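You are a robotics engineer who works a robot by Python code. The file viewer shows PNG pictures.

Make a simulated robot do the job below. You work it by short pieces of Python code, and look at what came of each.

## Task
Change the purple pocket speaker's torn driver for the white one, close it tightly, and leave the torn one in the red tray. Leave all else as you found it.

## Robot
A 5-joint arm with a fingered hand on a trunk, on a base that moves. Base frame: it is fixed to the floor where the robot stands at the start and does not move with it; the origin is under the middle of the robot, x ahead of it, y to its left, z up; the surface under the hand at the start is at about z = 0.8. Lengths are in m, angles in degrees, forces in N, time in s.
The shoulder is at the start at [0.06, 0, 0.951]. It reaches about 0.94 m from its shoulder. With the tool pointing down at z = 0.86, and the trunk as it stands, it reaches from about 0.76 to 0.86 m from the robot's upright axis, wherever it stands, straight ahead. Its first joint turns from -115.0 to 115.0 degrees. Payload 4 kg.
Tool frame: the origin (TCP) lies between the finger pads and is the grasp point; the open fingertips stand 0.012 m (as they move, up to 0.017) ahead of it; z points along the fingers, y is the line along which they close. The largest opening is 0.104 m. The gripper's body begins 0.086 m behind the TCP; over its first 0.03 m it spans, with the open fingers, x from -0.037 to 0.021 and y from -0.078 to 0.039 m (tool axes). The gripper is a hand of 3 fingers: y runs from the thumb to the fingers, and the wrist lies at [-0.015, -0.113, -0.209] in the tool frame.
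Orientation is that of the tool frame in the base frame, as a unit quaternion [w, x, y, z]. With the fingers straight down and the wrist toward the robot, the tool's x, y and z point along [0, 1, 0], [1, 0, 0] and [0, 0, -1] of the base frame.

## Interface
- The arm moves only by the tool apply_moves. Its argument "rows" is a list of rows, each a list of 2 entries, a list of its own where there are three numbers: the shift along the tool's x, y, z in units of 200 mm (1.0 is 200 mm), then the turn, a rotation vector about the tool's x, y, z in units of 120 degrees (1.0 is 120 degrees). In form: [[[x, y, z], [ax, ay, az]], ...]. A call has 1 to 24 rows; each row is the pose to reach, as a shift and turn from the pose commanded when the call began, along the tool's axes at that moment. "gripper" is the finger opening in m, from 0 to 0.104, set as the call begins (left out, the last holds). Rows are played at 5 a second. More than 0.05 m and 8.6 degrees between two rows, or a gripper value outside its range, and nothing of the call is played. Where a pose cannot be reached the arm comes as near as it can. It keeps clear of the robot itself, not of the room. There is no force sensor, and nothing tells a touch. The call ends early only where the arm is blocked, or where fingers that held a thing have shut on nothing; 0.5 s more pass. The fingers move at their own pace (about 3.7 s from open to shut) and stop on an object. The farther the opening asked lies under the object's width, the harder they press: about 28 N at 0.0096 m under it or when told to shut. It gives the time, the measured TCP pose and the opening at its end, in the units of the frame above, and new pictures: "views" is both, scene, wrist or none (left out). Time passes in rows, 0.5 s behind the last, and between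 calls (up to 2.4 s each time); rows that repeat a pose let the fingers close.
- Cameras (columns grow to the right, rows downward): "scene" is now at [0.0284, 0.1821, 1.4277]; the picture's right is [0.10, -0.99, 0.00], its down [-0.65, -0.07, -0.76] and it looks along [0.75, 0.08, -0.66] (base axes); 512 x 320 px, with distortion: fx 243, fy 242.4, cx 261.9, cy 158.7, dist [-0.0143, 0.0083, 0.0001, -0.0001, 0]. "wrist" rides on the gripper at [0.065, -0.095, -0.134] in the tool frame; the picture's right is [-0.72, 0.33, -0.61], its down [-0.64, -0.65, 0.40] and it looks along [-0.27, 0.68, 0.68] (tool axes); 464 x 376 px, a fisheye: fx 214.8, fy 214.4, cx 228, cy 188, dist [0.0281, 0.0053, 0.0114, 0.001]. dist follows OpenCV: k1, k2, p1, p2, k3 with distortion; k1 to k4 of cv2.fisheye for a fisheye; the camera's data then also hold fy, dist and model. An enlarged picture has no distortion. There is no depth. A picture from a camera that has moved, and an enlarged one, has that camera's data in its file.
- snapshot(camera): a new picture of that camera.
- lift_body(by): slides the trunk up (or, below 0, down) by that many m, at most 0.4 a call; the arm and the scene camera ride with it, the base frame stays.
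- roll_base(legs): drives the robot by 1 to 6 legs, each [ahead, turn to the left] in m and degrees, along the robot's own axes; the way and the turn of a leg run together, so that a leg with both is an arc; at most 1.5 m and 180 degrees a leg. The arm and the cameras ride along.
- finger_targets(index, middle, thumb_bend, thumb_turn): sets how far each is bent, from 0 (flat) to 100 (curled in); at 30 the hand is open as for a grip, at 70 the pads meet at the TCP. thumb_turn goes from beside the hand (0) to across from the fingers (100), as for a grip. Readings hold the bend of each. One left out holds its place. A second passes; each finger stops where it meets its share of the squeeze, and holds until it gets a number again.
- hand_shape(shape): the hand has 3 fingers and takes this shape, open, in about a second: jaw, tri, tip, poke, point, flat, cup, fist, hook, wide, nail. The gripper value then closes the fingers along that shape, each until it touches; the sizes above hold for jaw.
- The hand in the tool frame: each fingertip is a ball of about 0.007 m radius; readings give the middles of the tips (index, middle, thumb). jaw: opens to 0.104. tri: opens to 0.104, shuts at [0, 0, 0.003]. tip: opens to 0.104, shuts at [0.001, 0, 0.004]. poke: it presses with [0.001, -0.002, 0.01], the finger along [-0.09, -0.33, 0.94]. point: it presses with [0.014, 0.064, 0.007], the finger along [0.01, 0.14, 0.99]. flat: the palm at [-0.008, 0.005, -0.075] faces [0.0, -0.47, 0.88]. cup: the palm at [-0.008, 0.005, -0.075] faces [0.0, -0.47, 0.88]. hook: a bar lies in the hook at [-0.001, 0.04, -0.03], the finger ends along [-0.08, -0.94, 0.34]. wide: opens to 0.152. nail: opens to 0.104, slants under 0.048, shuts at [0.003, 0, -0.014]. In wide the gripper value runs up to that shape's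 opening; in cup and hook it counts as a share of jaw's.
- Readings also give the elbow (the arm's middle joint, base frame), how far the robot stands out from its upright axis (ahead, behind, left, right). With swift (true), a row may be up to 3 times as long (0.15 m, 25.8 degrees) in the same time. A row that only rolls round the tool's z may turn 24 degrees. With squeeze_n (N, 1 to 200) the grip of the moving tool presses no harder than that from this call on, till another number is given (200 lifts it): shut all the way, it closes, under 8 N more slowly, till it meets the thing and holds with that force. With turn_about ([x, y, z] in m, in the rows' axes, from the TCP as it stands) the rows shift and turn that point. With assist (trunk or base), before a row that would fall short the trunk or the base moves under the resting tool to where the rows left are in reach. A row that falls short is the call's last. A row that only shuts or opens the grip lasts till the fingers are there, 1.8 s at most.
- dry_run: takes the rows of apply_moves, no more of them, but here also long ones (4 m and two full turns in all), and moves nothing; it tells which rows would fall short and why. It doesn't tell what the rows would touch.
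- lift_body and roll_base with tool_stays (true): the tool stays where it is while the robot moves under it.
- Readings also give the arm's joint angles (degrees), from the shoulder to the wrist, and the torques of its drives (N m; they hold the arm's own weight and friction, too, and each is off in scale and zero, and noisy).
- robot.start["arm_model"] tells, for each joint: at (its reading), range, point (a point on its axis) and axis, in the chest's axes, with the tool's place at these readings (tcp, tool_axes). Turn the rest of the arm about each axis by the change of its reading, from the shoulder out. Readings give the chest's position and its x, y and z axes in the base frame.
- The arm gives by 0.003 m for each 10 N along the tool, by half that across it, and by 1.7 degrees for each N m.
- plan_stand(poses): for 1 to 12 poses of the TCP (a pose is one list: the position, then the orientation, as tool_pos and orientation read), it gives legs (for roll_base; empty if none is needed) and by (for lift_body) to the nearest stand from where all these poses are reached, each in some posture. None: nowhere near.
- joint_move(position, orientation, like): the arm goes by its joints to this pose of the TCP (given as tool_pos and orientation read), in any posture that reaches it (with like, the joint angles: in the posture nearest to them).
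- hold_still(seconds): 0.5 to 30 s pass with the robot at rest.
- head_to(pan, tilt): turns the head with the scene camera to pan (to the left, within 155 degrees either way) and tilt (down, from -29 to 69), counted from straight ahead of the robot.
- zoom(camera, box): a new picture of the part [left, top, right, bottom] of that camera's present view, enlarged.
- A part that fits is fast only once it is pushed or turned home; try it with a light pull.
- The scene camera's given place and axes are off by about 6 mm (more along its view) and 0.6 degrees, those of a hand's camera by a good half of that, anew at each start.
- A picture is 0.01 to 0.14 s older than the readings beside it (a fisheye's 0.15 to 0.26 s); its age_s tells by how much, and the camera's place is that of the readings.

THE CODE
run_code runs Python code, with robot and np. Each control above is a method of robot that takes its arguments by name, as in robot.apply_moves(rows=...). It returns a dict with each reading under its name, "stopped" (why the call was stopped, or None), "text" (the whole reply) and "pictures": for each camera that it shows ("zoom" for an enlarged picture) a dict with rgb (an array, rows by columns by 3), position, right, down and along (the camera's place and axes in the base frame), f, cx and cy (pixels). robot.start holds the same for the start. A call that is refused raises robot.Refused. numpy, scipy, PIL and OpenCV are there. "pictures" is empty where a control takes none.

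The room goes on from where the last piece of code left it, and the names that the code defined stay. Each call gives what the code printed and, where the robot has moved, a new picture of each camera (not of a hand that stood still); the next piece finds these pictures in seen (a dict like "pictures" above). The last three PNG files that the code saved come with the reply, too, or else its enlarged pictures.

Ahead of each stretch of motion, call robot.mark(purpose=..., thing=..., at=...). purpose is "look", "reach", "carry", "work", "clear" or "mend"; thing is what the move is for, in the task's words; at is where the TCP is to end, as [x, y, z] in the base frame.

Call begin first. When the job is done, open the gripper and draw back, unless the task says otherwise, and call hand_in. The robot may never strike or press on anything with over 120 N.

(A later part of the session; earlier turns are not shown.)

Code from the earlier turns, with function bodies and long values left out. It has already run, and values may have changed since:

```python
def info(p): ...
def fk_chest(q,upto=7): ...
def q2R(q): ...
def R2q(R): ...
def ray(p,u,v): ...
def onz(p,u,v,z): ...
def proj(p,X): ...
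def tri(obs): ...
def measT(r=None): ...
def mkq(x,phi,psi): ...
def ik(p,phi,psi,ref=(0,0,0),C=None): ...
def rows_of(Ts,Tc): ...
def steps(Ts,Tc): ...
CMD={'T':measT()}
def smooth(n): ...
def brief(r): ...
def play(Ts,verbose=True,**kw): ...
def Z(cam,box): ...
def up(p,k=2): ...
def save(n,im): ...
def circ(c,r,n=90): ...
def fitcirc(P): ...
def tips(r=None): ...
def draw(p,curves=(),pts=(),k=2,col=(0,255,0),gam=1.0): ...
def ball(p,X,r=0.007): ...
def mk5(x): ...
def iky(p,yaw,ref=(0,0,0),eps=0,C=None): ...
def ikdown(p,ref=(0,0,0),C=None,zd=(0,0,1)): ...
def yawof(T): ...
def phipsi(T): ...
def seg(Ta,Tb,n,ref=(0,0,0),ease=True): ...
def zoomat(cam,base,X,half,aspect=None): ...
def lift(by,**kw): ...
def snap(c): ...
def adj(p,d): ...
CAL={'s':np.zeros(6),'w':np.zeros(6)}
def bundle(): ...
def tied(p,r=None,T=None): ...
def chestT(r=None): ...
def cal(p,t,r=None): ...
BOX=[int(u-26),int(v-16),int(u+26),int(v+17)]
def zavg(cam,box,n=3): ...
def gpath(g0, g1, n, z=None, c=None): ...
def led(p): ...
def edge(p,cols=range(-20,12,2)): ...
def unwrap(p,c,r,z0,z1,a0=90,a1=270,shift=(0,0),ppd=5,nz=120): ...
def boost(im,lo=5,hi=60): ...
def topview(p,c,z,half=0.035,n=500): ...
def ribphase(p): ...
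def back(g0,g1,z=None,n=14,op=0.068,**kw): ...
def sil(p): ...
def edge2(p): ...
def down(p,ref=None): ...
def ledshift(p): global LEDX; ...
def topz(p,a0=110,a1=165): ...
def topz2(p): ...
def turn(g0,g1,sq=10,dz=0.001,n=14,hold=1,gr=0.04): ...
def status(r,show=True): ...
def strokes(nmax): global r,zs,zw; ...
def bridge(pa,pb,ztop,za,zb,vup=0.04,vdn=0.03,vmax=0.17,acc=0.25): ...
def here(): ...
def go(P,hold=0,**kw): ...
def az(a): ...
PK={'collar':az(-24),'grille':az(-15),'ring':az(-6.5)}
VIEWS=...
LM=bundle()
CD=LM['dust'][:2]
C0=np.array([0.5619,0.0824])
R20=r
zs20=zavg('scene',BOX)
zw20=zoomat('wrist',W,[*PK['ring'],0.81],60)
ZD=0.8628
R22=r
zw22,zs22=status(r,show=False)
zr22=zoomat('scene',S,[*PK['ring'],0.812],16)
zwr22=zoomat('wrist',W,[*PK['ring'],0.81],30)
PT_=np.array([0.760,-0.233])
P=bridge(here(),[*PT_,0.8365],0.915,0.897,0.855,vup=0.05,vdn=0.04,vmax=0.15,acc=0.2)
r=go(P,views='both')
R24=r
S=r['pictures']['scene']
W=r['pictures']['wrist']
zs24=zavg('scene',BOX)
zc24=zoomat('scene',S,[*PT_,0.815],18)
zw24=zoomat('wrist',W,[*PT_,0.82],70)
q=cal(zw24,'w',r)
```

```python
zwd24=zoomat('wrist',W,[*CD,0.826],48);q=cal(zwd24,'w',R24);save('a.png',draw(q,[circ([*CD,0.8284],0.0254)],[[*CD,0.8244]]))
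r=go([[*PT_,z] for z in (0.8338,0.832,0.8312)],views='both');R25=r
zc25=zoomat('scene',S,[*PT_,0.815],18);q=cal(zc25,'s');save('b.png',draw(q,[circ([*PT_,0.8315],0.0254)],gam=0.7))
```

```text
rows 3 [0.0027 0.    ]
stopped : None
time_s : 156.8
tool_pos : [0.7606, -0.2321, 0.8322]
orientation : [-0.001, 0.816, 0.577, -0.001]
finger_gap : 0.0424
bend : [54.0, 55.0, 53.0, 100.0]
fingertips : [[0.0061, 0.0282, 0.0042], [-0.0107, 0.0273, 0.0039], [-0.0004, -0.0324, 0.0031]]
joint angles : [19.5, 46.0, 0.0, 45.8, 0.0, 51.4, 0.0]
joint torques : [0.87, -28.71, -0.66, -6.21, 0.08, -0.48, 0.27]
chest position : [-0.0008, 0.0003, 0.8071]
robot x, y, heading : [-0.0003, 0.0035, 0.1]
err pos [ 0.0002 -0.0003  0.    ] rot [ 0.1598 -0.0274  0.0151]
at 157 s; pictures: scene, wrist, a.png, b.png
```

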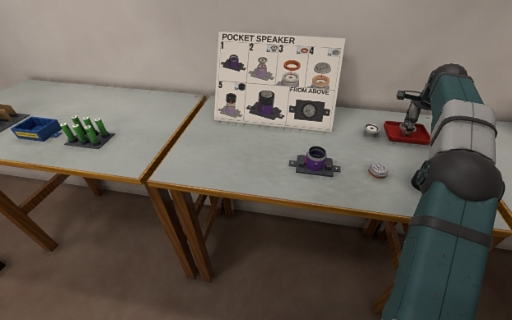

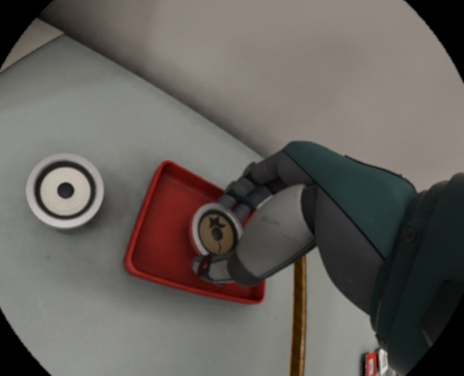

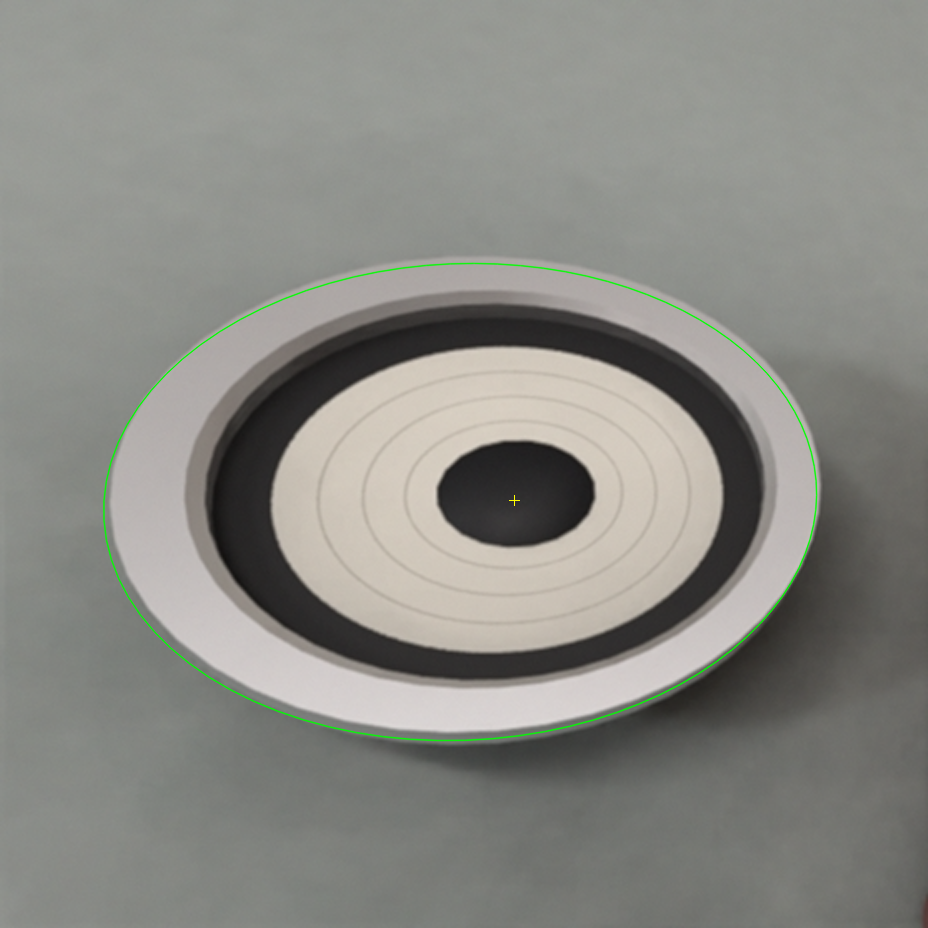

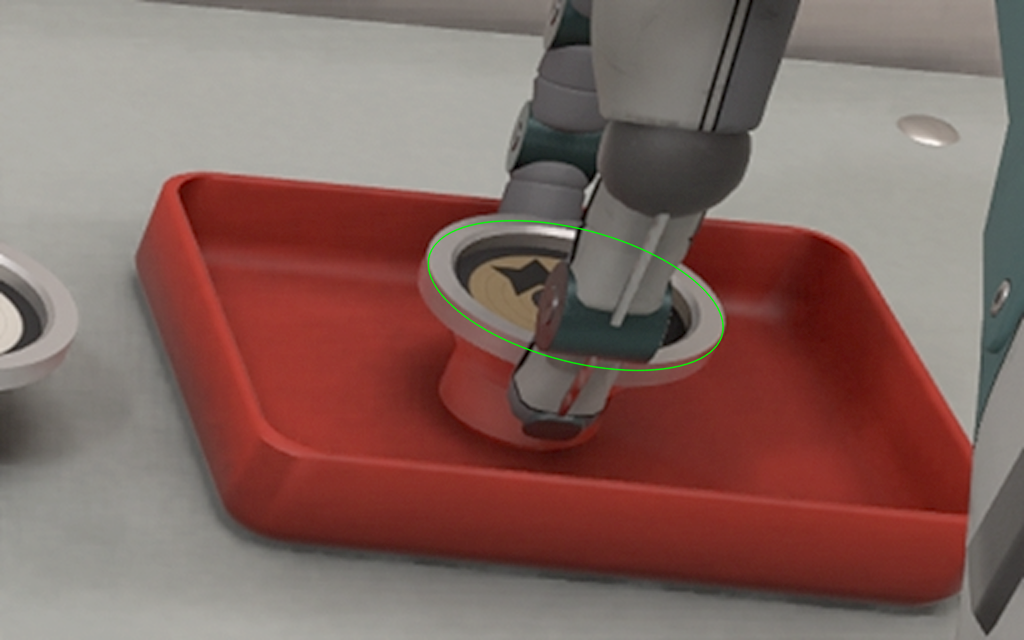

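```python
CD=np.array([0.7503,-0.1145]);ZW=0.8294
robot.mark(purpose='reach',thing='white driver',at=[*map(float,CD),ZW+0.001])
P=bridge(here(),[*CD,ZW],0.868,0.848,0.848,vup=0.06,vdn=0.045)
r=go(P,hold=2,gripper=0.064,views='both');R26=r
S=r['pictures']['scene'];W=r['pictures']['wrist']
zc26=zoomat('scene',S,[*CD,0.82],18);zw26=zoomat('wrist',W,[*CD,0.82],70)
q=cal(zw26,'w',r);save('a.png',draw(q,[circ([*CD,0.8284],0.0254)]+[ball(q,X) for X in tips()],gam=0.7))
q=cal(zc26,'s');save('b.png',draw(q,[ball(q,X) for X in tips()],gam=0.7));print(tips())
```

```text
rows 12 [0.0337 2.5218]
stopped : None
time_s : 160.1
tool_pos : [0.7518, -0.1142, 0.8283]
orientation : [0.0, 0.77, 0.639, 0.001]
finger_gap : 0.0644
bend : [45.0, 45.0, 46.0, 99.0]
fingertips : [[0.0062, 0.0382, 0.004], [-0.0103, 0.0388, 0.0032], [0.0001, -0.0399, 0.0032]]
joint angles : [10.6, 36.2, 0.0, 63.0, 0.0, 43.8, 0.0]
joint torques : [-0.09, -26.81, -0.63, -6.48, 0.08, -0.65, 0.31]
chest position : [-0.0008, 0.0004, 0.8071]
robot x, y, heading : [-0.0003, 0.0035, 0.1]
err pos [ 0.0013 -0.001  -0.0021] rot [-0.0732  0.0881  0.1034]
[[ 0.7905 -0.1151  0.8244]
 [ 0.788  -0.1315  0.8251]
 [ 0.7126 -0.1067  0.825 ]]
at 160 s; pictures: scene, wrist, a.png, b.png
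```

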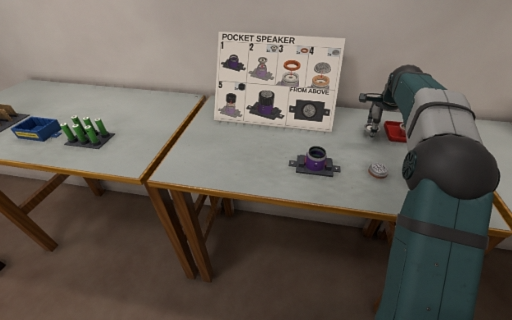

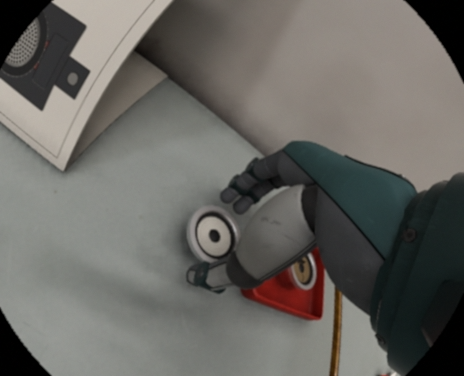

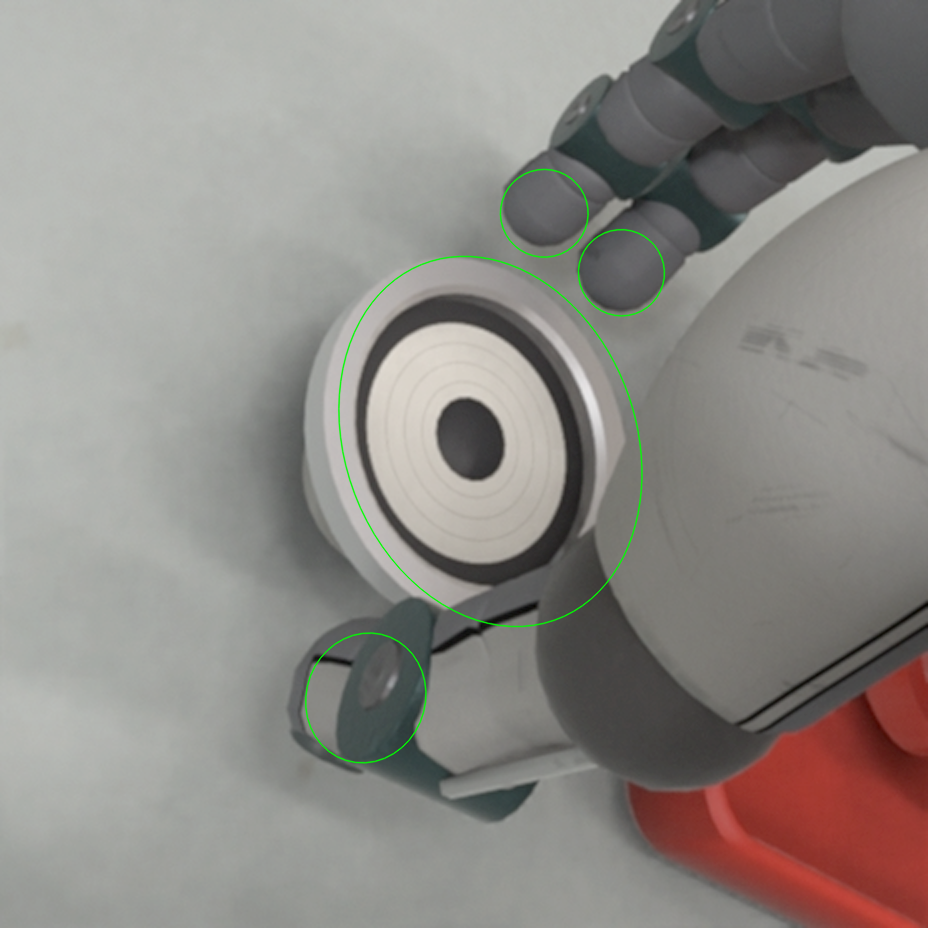

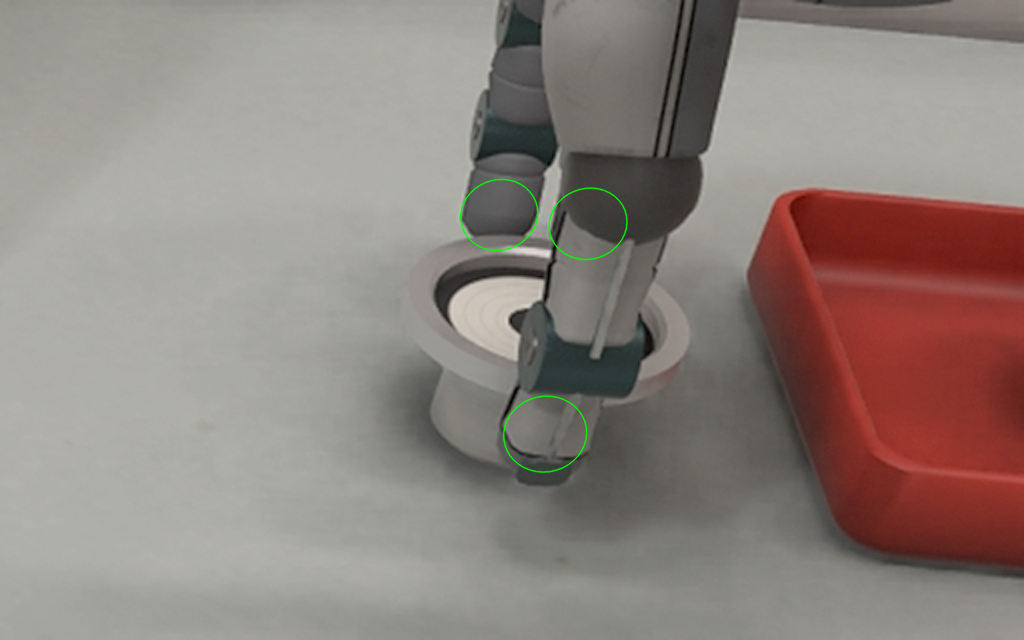

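```python
ZW=0.8286
robot.mark(purpose='carry',thing='white driver',at=[*map(float,C0),ZD+0.001])
P=bridge([*CD,ZW],[*C0,0.895],0.915,0.845,0.899,vup=0.04,vdn=0.04,vmax=0.15,acc=0.2)
r=go([[*CD,ZW]]*5+list(P),gripper=0.034,squeeze_n=8,views='both');R27=r
zw27,zs27=status(r,show=False)
S=r['pictures']['scene'];zc27=zoomat('scene',S,[*C0,0.875],18)
q=cal(zw27,'w',r);save('a.png',draw(q,[circ([*C0,0.895],0.0254),circ([*C0,0.8572],0.0233)],gam=0.7))
q=cal(zc27,'s');save('b.png',draw(q,[circ([*C0,0.895],0.0254),circ([*C0,0.8666],0.014),circ([*C0,0.8572],0.0233)],gam=0.7));print(tips(),fitcirc(tips()))
```

```text
rows 21 [0.0295 2.2667]
stopped : None
time_s : 165.3
tool_pos : [0.565, 0.0829, 0.893]
orientation : [0.0, 0.658, 0.753, -0.001]
finger_gap : 0.0439
bend : [54.0, 54.0, 54.0, 100.0]
fingertips : [[0.0063, 0.0274, 0.0042], [-0.0108, 0.0276, 0.0039], [-0.0001, -0.0306, 0.0032]]
joint angles : [-7.7, 0.9, 0.0, 101.7, 0.0, 40.4, -0.1]
joint torques : [-0.43, -14.32, -0.65, -6.73, 0.08, -0.61, 0.33]
chest position : [-0.0007, 0.0004, 0.8071]
robot x, y, heading : [-0.0003, 0.0035, 0.1]
err pos [ 0.0033 -0.0008 -0.003 ] rot [ 0.0864 -0.0753  0.0996]
rib phase 6.2
[[0.5913 0.0928 0.8888]
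 [0.5938 0.0759 0.8891]
 [0.5347 0.0787 0.8898]] (array([0.5644, 0.0802]), np.float64(0.029730357579944525), np.float64(6.562086932421958e-16))
at 165 s; pictures: scene, wrist, a.png, b.png
```

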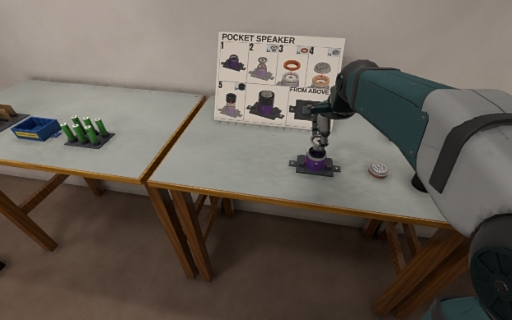

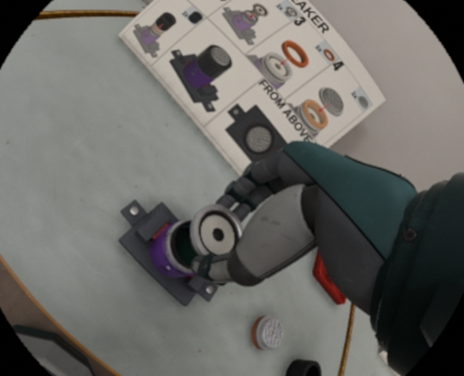

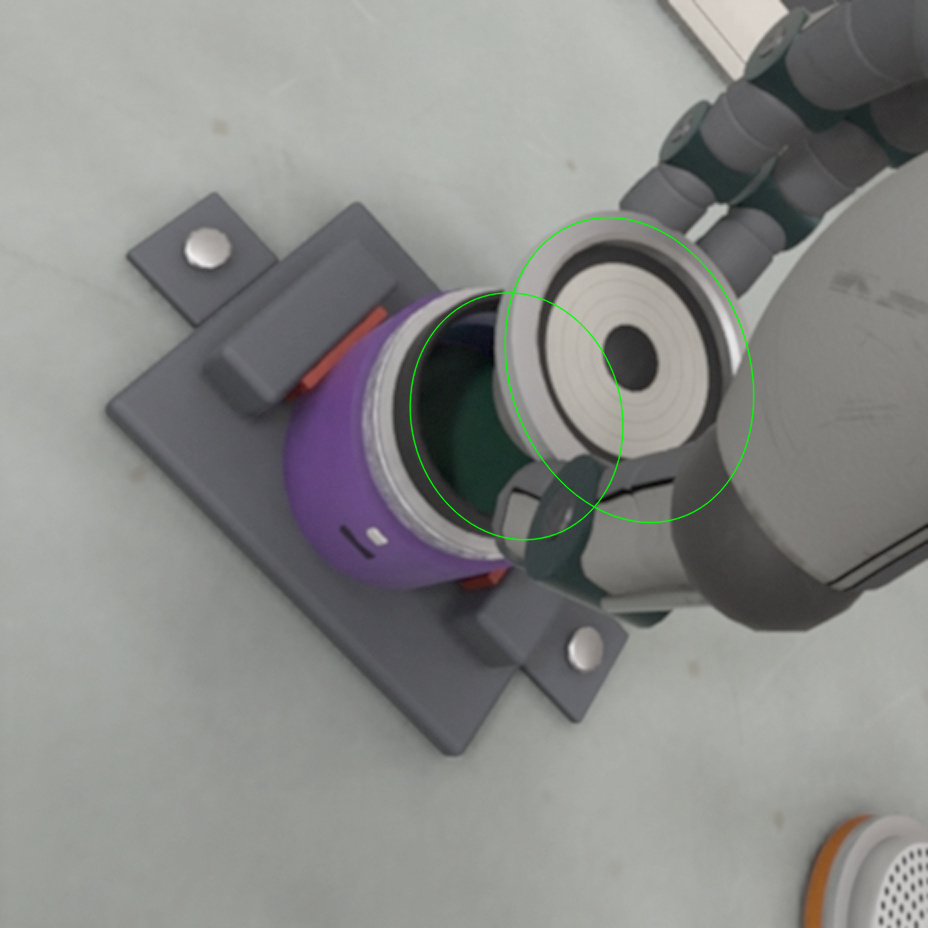

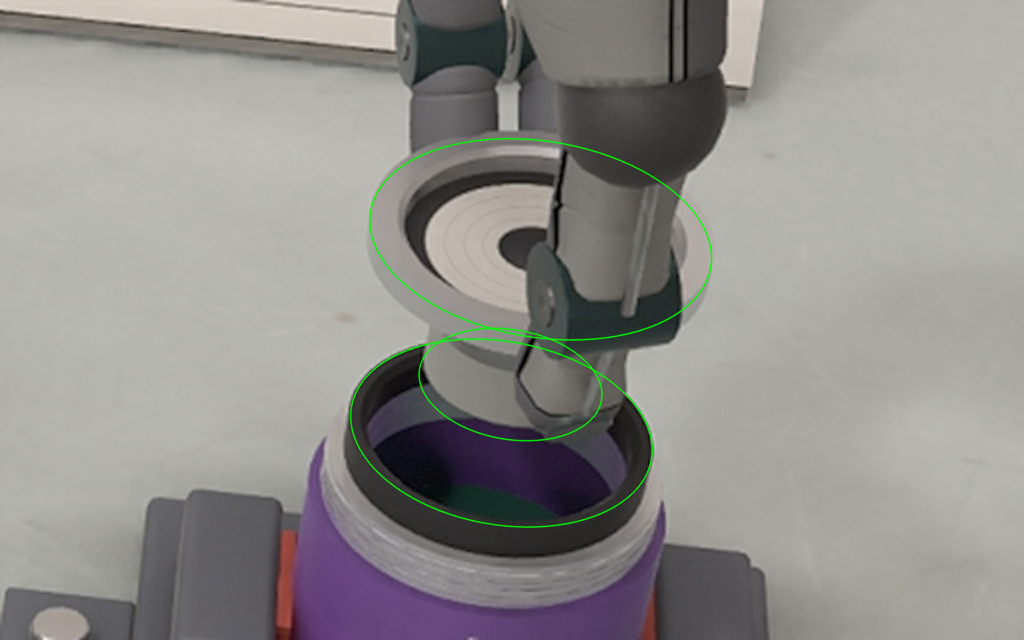

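```python
r=go([[*C0,z] for z in (0.891,0.885,0.879,0.875,0.872)],views='both');R28=r
zw28,zs28=status(r,show=False)
q=cal(zw28,'w',r);save('a.png',draw(q,[circ([*C0,0.872],0.0254),circ([*C0,0.8572],0.0233)],[LM['lbolt'],LM['rtf'],LM['pfl']],gam=0.7))
q=cal(zs28,'s');save('b.png',draw(q,[circ([*C0,0.872],0.0254),circ([*C0,0.8572],0.0233)],gam=0.7));print(tips(),fitcirc(tips()))
```

```text
rows 5 [0.006  0.0001]
stopped : None
time_s : 166.7
tool_pos : [0.5626, 0.0833, 0.8727]
orientation : [-0.001, 0.658, 0.753, -0.001]
finger_gap : 0.0439
bend : [54.0, 54.0, 54.0, 100.0]
fingertips : [[0.0063, 0.0274, 0.0042], [-0.0108, 0.0276, 0.0039], [-0.0001, -0.0306, 0.0032]]
joint angles : [-7.7, 1.2, 0.0, 105.0, 0.0, 36.8, -0.1]
joint torques : [0.56, -15.5, -0.58, -6.25, 0.07, -0.72, 0.27]
chest position : [-0.0008, 0.0004, 0.8071]
robot x, y, heading : [-0.0003, 0.0035, 0.1]
err pos [ 0.0009 -0.0004 -0.0003] rot [0.1617 0.011  0.0993]
rib phase 7.2
[[0.5889 0.0932 0.8684]
 [0.5914 0.0763 0.8687]
 [0.5323 0.0791 0.8696]] (array([0.562 , 0.0806]), np.float64(0.02972973645953266), np.float64(1.6765172786305645e-15))
at 167 s; pictures: scene, wrist, a.png, b.png
```

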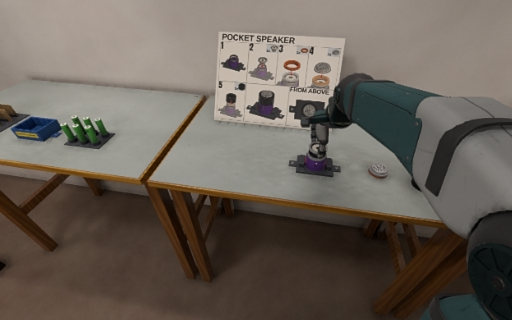

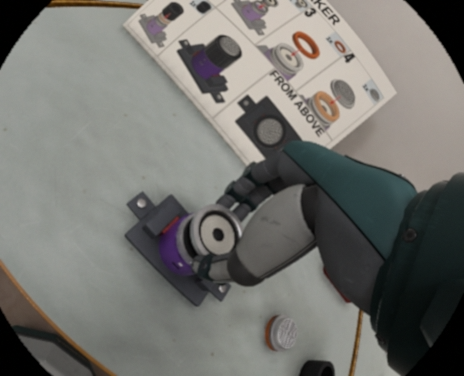

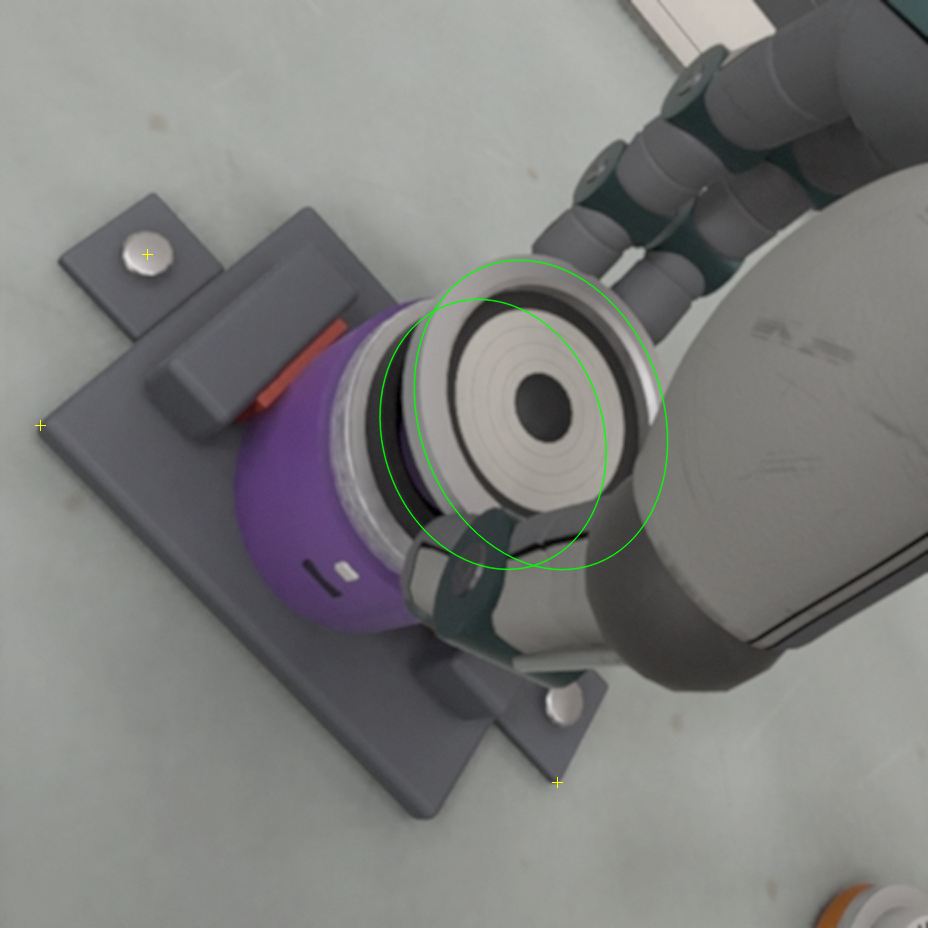

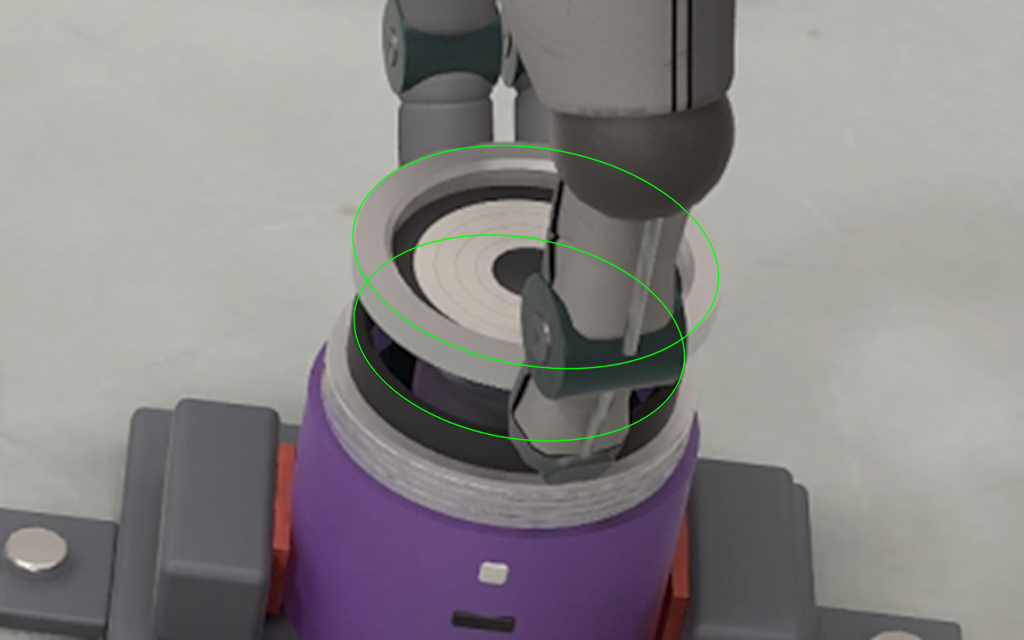

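```python
print(tri([(cal(zw28,'w',R28),544/2,407/2),(cal(zs28,'s'),535/2,273/2)]), tri([(cal(zw22,'w',R22),498/2,427/2),(cal(zs20,'s'),519/2,332/2)]))
c=C0+[-0.0004,0]
r=go([[*c,z] for z in (0.869,0.866,0.8635,0.862,0.861)],views='both');R29=r
zw29,zs29=status(r,show=False)
q=cal(zw29,'w',r);save('a.png',draw(q,[circ([*C0,0.8618],0.0254)],[LM['lbolt'],LM['rtf'],LM['pfl']],gam=0.7))
q=cal(zs29,'s');save('b.png',draw(q,[circ([*C0,0.8618],0.0254)],gam=0.7))
```

```text
(array([0.5646, 0.0812, 0.8664]), array([0.0001, 0.0001])) (array([0.5612, 0.0827, 0.8581]), array([0.0003, 0.0003]))
rows 5 [0.003  0.0061]
stopped : None
time_s : 168.0
tool_pos : [0.5616, 0.0846, 0.8622]
orientation : [0.0, 0.658, 0.753, -0.001]
finger_gap : 0.0436
bend : [54.0, 54.0, 54.0, 100.0]
fingertips : [[0.0063, 0.0274, 0.0042], [-0.0108, 0.0276, 0.0039], [-0.0009, -0.0309, 0.0028]]
joint angles : [-7.7, 1.5, 0.0, 106.4, 0.0, 35.1, 0.0]
joint torques : [0.15, -14.21, -0.49, -6.41, 0.06, -0.65, 0.3]
chest position : [-0.0008, 0.0004, 0.8071]
robot x, y, heading : [-0.0003, 0.0035, 0.1]
err pos [0.0003 0.0009 0.0002] rot [ 0.0864 -0.0753  0.1052]
rib phase 1.2
at 168 s; pictures: scene, wrist, a.png, b.png
```

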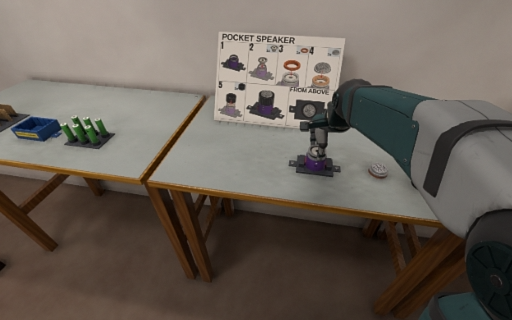

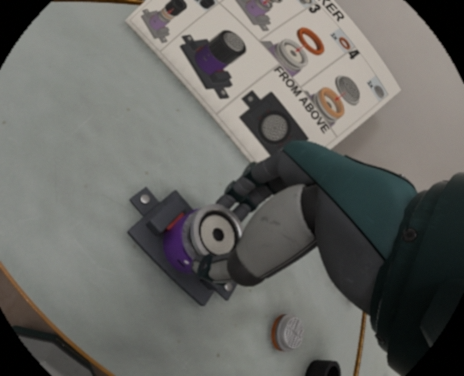

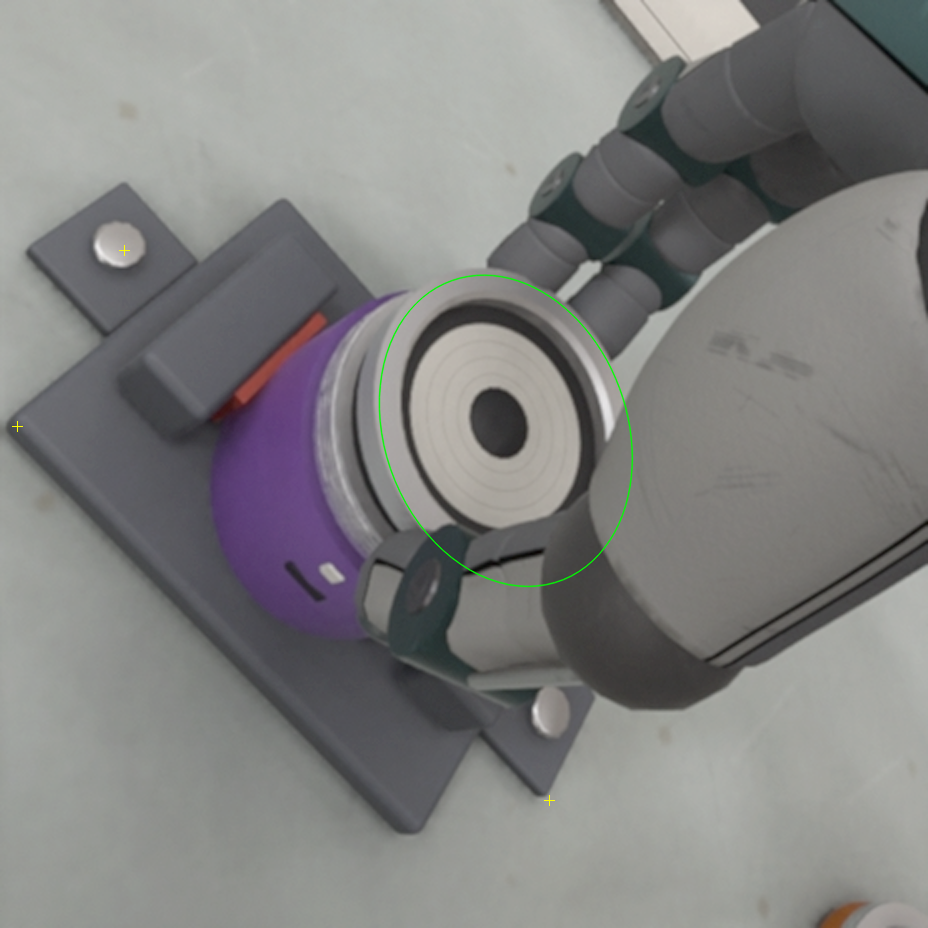

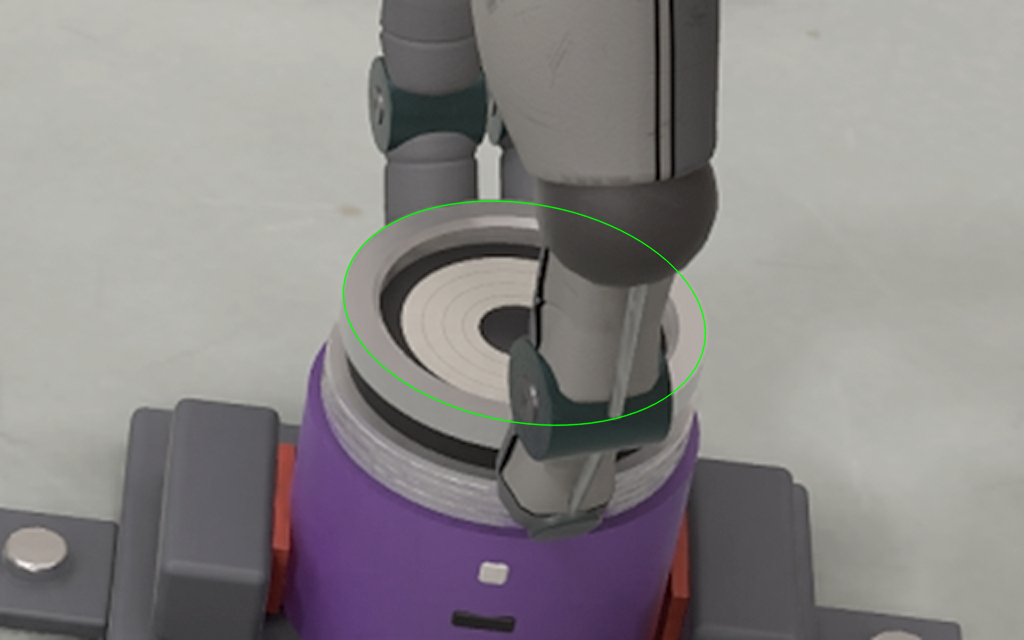

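```python
S=r['pictures']['scene'];W=r['pictures']['wrist']
zr29=zoomat('scene',S,[*PK['ring'],0.812],12);zwr29=zoomat('wrist',W,[*PK['ring'],0.81],26)
save('a.png',draw(zr29,gam=0.7));save('b.png',draw(zwr29,gam=0.7));save('c.png',draw(zwr22,gam=0.7))
```

```text
at 168 s; pictures: a.png, b.png, c.png
```

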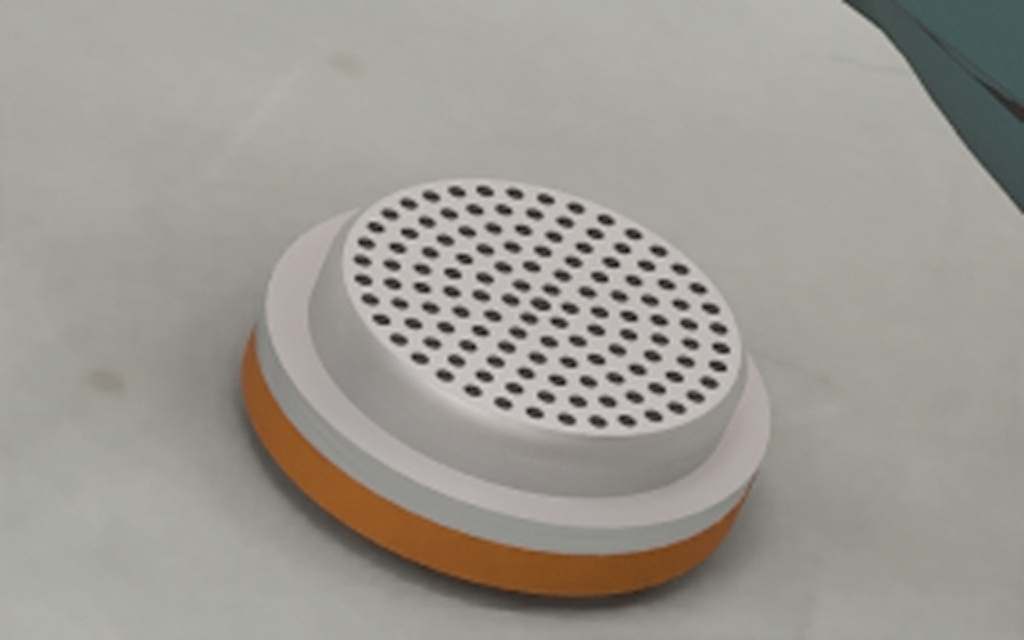

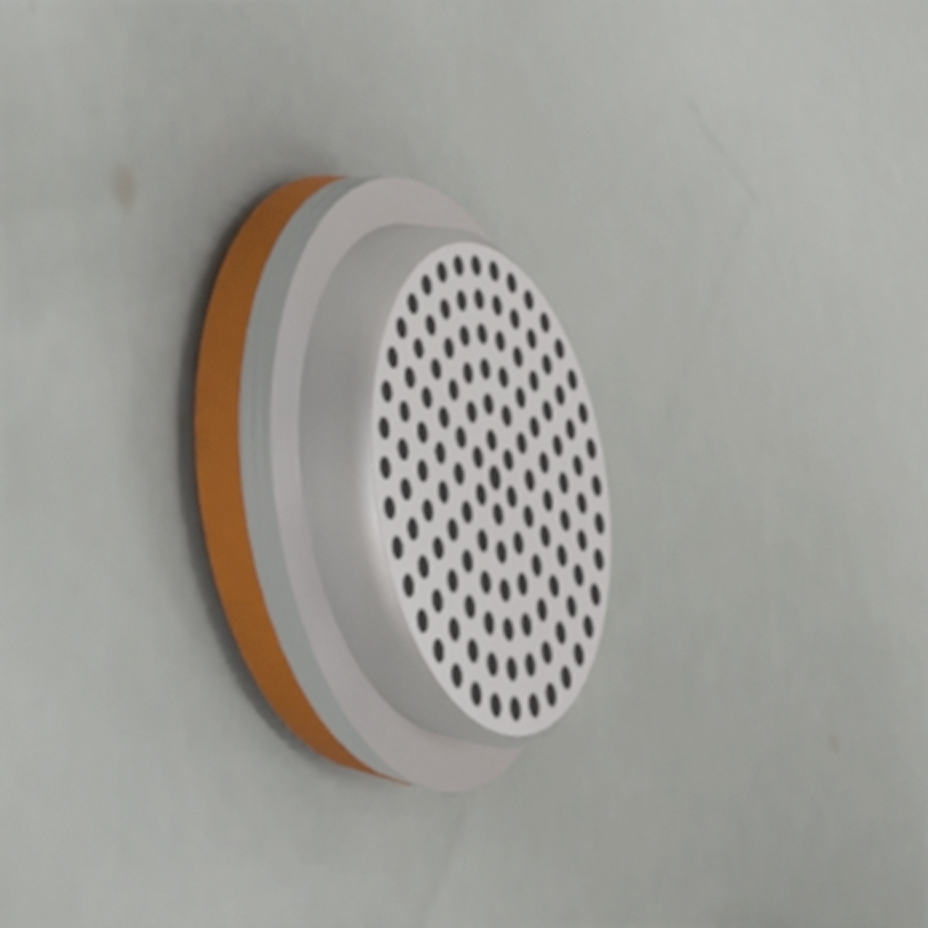

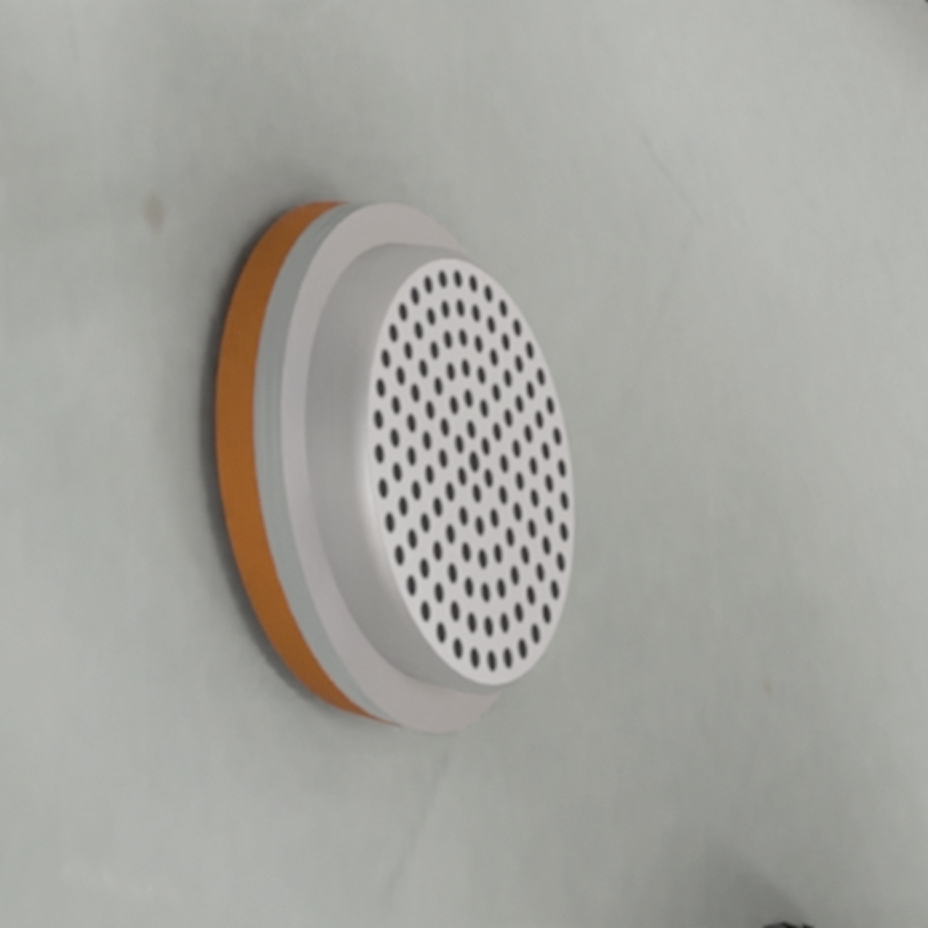

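```python
VIEWS+=[('s',zr29,dict(g2=(541,304),s9=(105,380))),('w',tied(zwr29,R29),dict(g2=(495,478),s9=(125,185))),('w',tied(zwr22,R22),dict(g2=(474,462),s9=(155,212))),('w',tied(zw20,R20),dict(s9=(125,306)))]
CALold=dict(CAL);LM2=bundle();CAL.update(CALold)
print(LM2['g2']-LM2['s9'],LM2['g2']-LM2['grille'])
```

```text
cost 148.23466101667063 382 {'s': array([ 0.005 ,  0.0016,  0.0003,  0.0005, -0.0072, -0.0146]), 'w': array([ 0.0023, -0.002 ,  0.0011,  0.0029, -0.0013, -0.0019])} [0.0013 0.0014 0.0012 0.0018 0.0018 0.0013 0.0005 0.0004 0.0008 0.0012 0.0015 0.0012]
dust [ 0.7502 -0.1141  0.8243] [0.0011 0.0005 0.0009]
g2 [ 0.5571 -0.0942  0.8206] [0.0007 0.0005 0.0008]
grille [0.562  0.0824 0.8803] [0.0006 0.0003 0.0007]
lbolt [0.5656 0.1466 0.8059] [0.0007 0.0003 0.0008]
ltb [0.5777 0.1555 0.8027] [0.0007 0.0003 0.0008]
ltf [0.5544 0.1567 0.8026] [0.0007 0.0003 0.0008]
pbl [0.6003 0.1317 0.8058] [0.0007 0.0003 0.0009]
pbr [0.5935 0.0291 0.8068] [0.0007 0.0003 0.0009]
pfl [0.5291 0.1359 0.8058] [0.0007 0.0003 0.0008]
pfr [0.5231 0.0336 0.8069] [0.0006 0.0003 0.0008]
rbolt [0.5579 0.0186 0.8062] [0.0007 0.0003 0.0008]
rtb [0.5686 0.0083 0.8037] [0.0007 0.0003 0.0008]
rtf [0.5457 0.0099 0.8033] [0.0007 0.0003 0.0008]
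s1 [0.5922 0.167  0.7996] [0.0007 0.0003 0.0008]
s2 [0.6646 0.0958 0.7996] [0.0008 0.0003 0.0008]
s3 [0.5253 0.1221 0.7996] [0.0007 0.0003 0.0008]
s4 [ 0.5762 -0.0149  0.7997] [0.0008 0.0004 0.0008]
s5 [0.4814 0.0334 0.7996] [0.0006 0.0004 0.0008]
s7 [ 0.7448 -0.0562  0.7997] [0.001  0.0005 0.0008]
s8 [ 0.7083 -0.1159  0.7996] [0.001  0.0005 0.0008]
s9 [ 0.5628 -0.0557  0.7996] [0.0007 0.0004 0.0008]
[-0.0057 -0.0385  0.021 ] [-0.0048 -0.1766 -0.0597]
at 168 s; pictures: none, as the robot has not moved
```

```python
CR=np.array([0.5576,-0.0944])
robot.mark(purpose='reach',thing='orange ring with the grille on it',at=[*map(float,CR),0.813])
P=bridge(here(),[*CR,0.8135],0.900,0.878,0.835,vup=0.06,vdn=0.035,acc=0.2)
r=go(P,hold=2,gripper=0.061,views='both');R30=r
S=r['pictures']['scene'];W=r['pictures']['wrist']
zs30=zavg('scene',BOX);zc30=zoomat('scene',S,[*CR,0.812],16);zw30=zoomat('wrist',W,[*CR,0.81],70)
q=cal(zs30,'s');save('a.png',draw(q,[circ([*C0,0.8618],0.0254)],gam=0.8));q=cal(zc30,'s');save('b.png',draw(q,[ball(q,X) for X in tips()],gam=0.7))
q=cal(zw30,'w',r);save('c.png',draw(q,[ball(q,X) for X in tips()],[LM2['g2'],LM2['s9']],gam=0.7));print(tips())
```

```text
rows 17 [0.0321 3.6726]
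stopped : None
time_s : 172.5
tool_pos : [0.5574, -0.0945, 0.8137]
orientation : [0.0, 0.779, 0.627, -0.001]
finger_gap : 0.0604
bend : [46.0, 47.0, 47.0, 100.0]
fingertips : [[0.0068, 0.038, 0.004], [-0.0111, 0.037, 0.0041], [0.0008, -0.0379, 0.0035]]
joint angles : [12.3, 3.3, 0.0, 112.4, 0.0, 27.4, 0.0]
joint torques : [0.13, -15.29, -0.68, -6.03, 0.03, -0.68, 0.31]
chest position : [-0.0008, 0.0004, 0.8071]
robot x, y, heading : [-0.0003, 0.0035, 0.1]
err pos [-0.0005 -0.0014 -0.0008] rot [ 0.0719 -0.0892  0.07  ]
[[ 0.596  -0.096   0.8096]
 [ 0.5912 -0.1133  0.8096]
 [ 0.5205 -0.0856  0.8102]]
at 172 s; pictures: scene, wrist, a.png, b.png, c.png
```

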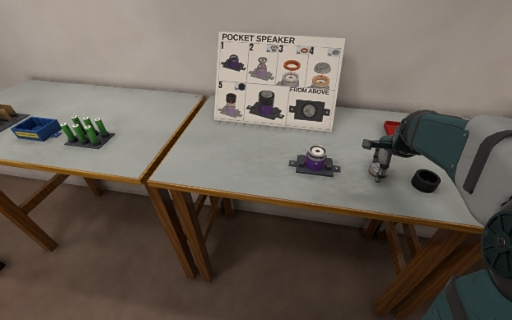

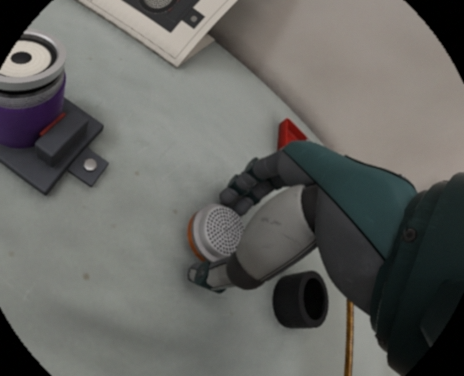

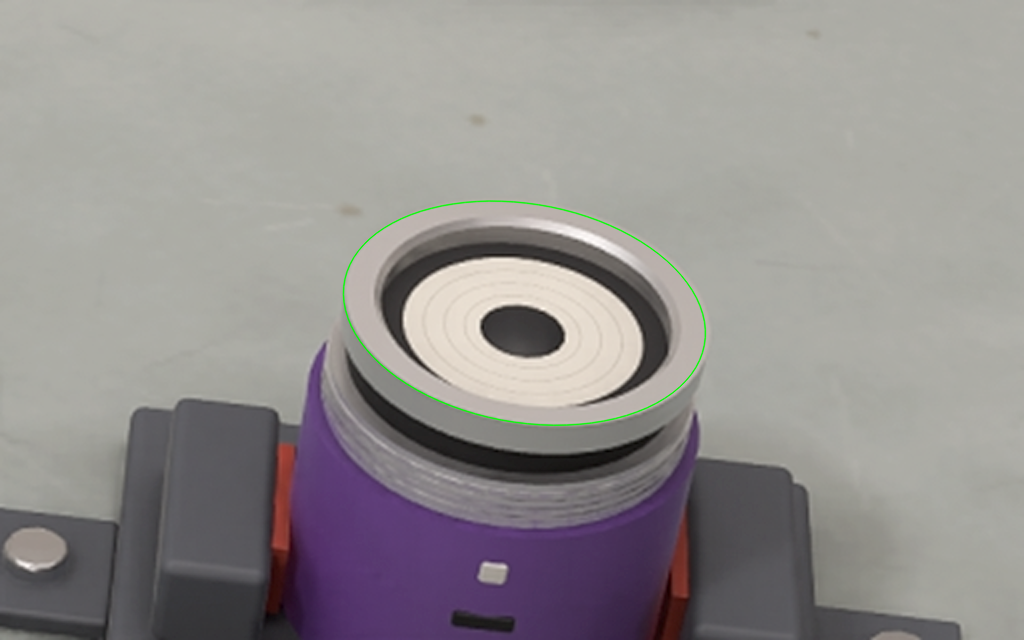

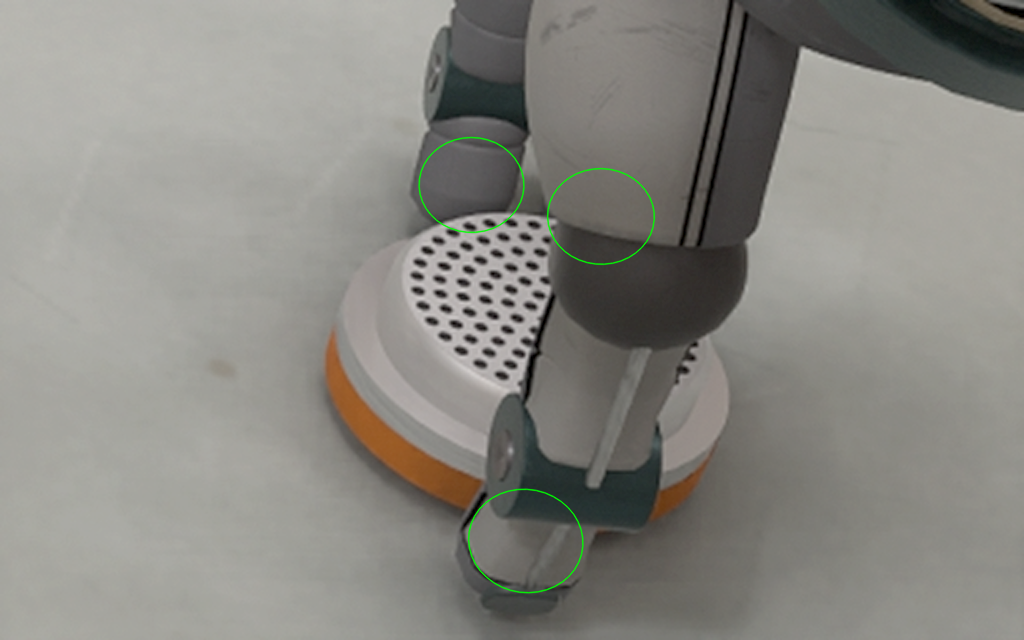

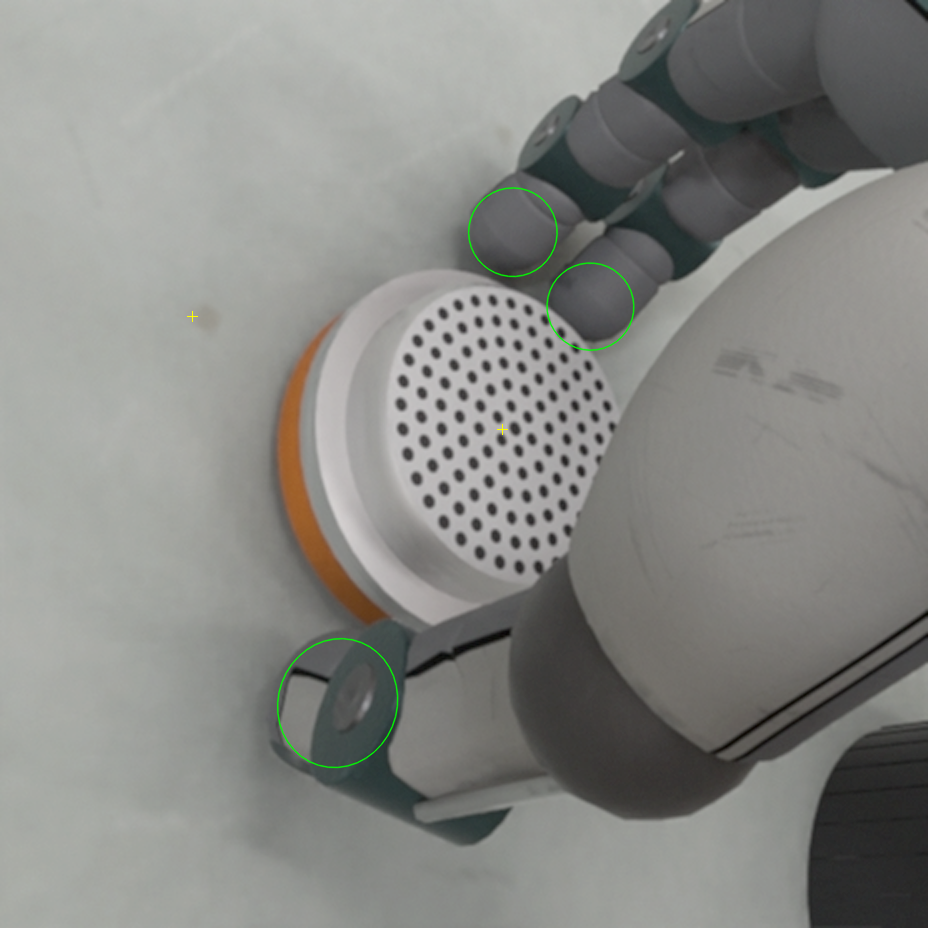

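```python
robot.mark(purpose='carry',thing='orange ring with the grille on it',at=[*map(float,C0),0.872])
r=go([[*CR,0.812]]+[[*CR,0.8113]]*5+[[*CR,z] for z in (0.8135,0.817,0.822)],gripper=0.034,squeeze_n=10,views='both');R31=r
S=r['pictures']['scene'];W=r['pictures']['wrist']
zc31=zoomat('scene',S,[*CR,0.815],16);zw31=zoomat('wrist',W,[*CR,0.818],70)
q=cal(zc31,'s');save('b.png',draw(q,gam=0.7))
q=cal(zw31,'w',r);save('c.png',draw(q,[],[LM2['s9']],gam=0.7));print(tips(),fitcirc(tips()))
```

```text
rows 9 [0.005  0.0001]
stopped : None
time_s : 174.6
tool_pos : [0.5579, -0.0936, 0.822]
orientation : [0.0, 0.779, 0.627, -0.001]
finger_gap : 0.0447
bend : [53.0, 53.0, 53.0, 100.0]
fingertips : [[0.0054, 0.0286, 0.004], [-0.0115, 0.0295, 0.0031], [0.0001, -0.0301, 0.0028]]
joint angles : [12.3, 2.9, 0.0, 111.5, 0.0, 28.7, 0.0]
joint torques : [-0.02, -15.74, -0.63, -5.96, 0.08, -0.57, 0.32]
chest position : [-0.0007, 0.0003, 0.8071]
robot x, y, heading : [-0.0003, 0.0035, 0.1]
err pos [ 0.     -0.0005 -0.001 ] rot [ 0.0719 -0.0892  0.0702]
[[ 0.587  -0.0944  0.818 ]
 [ 0.5843 -0.1111  0.8189]
 [ 0.5285 -0.0871  0.8192]] (array([ 0.5568, -0.0981]), np.float64(0.0303795300214074), np.float64(6.554653667832377e-16))
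at 175 s; pictures: scene, wrist, b.png, c.png
```

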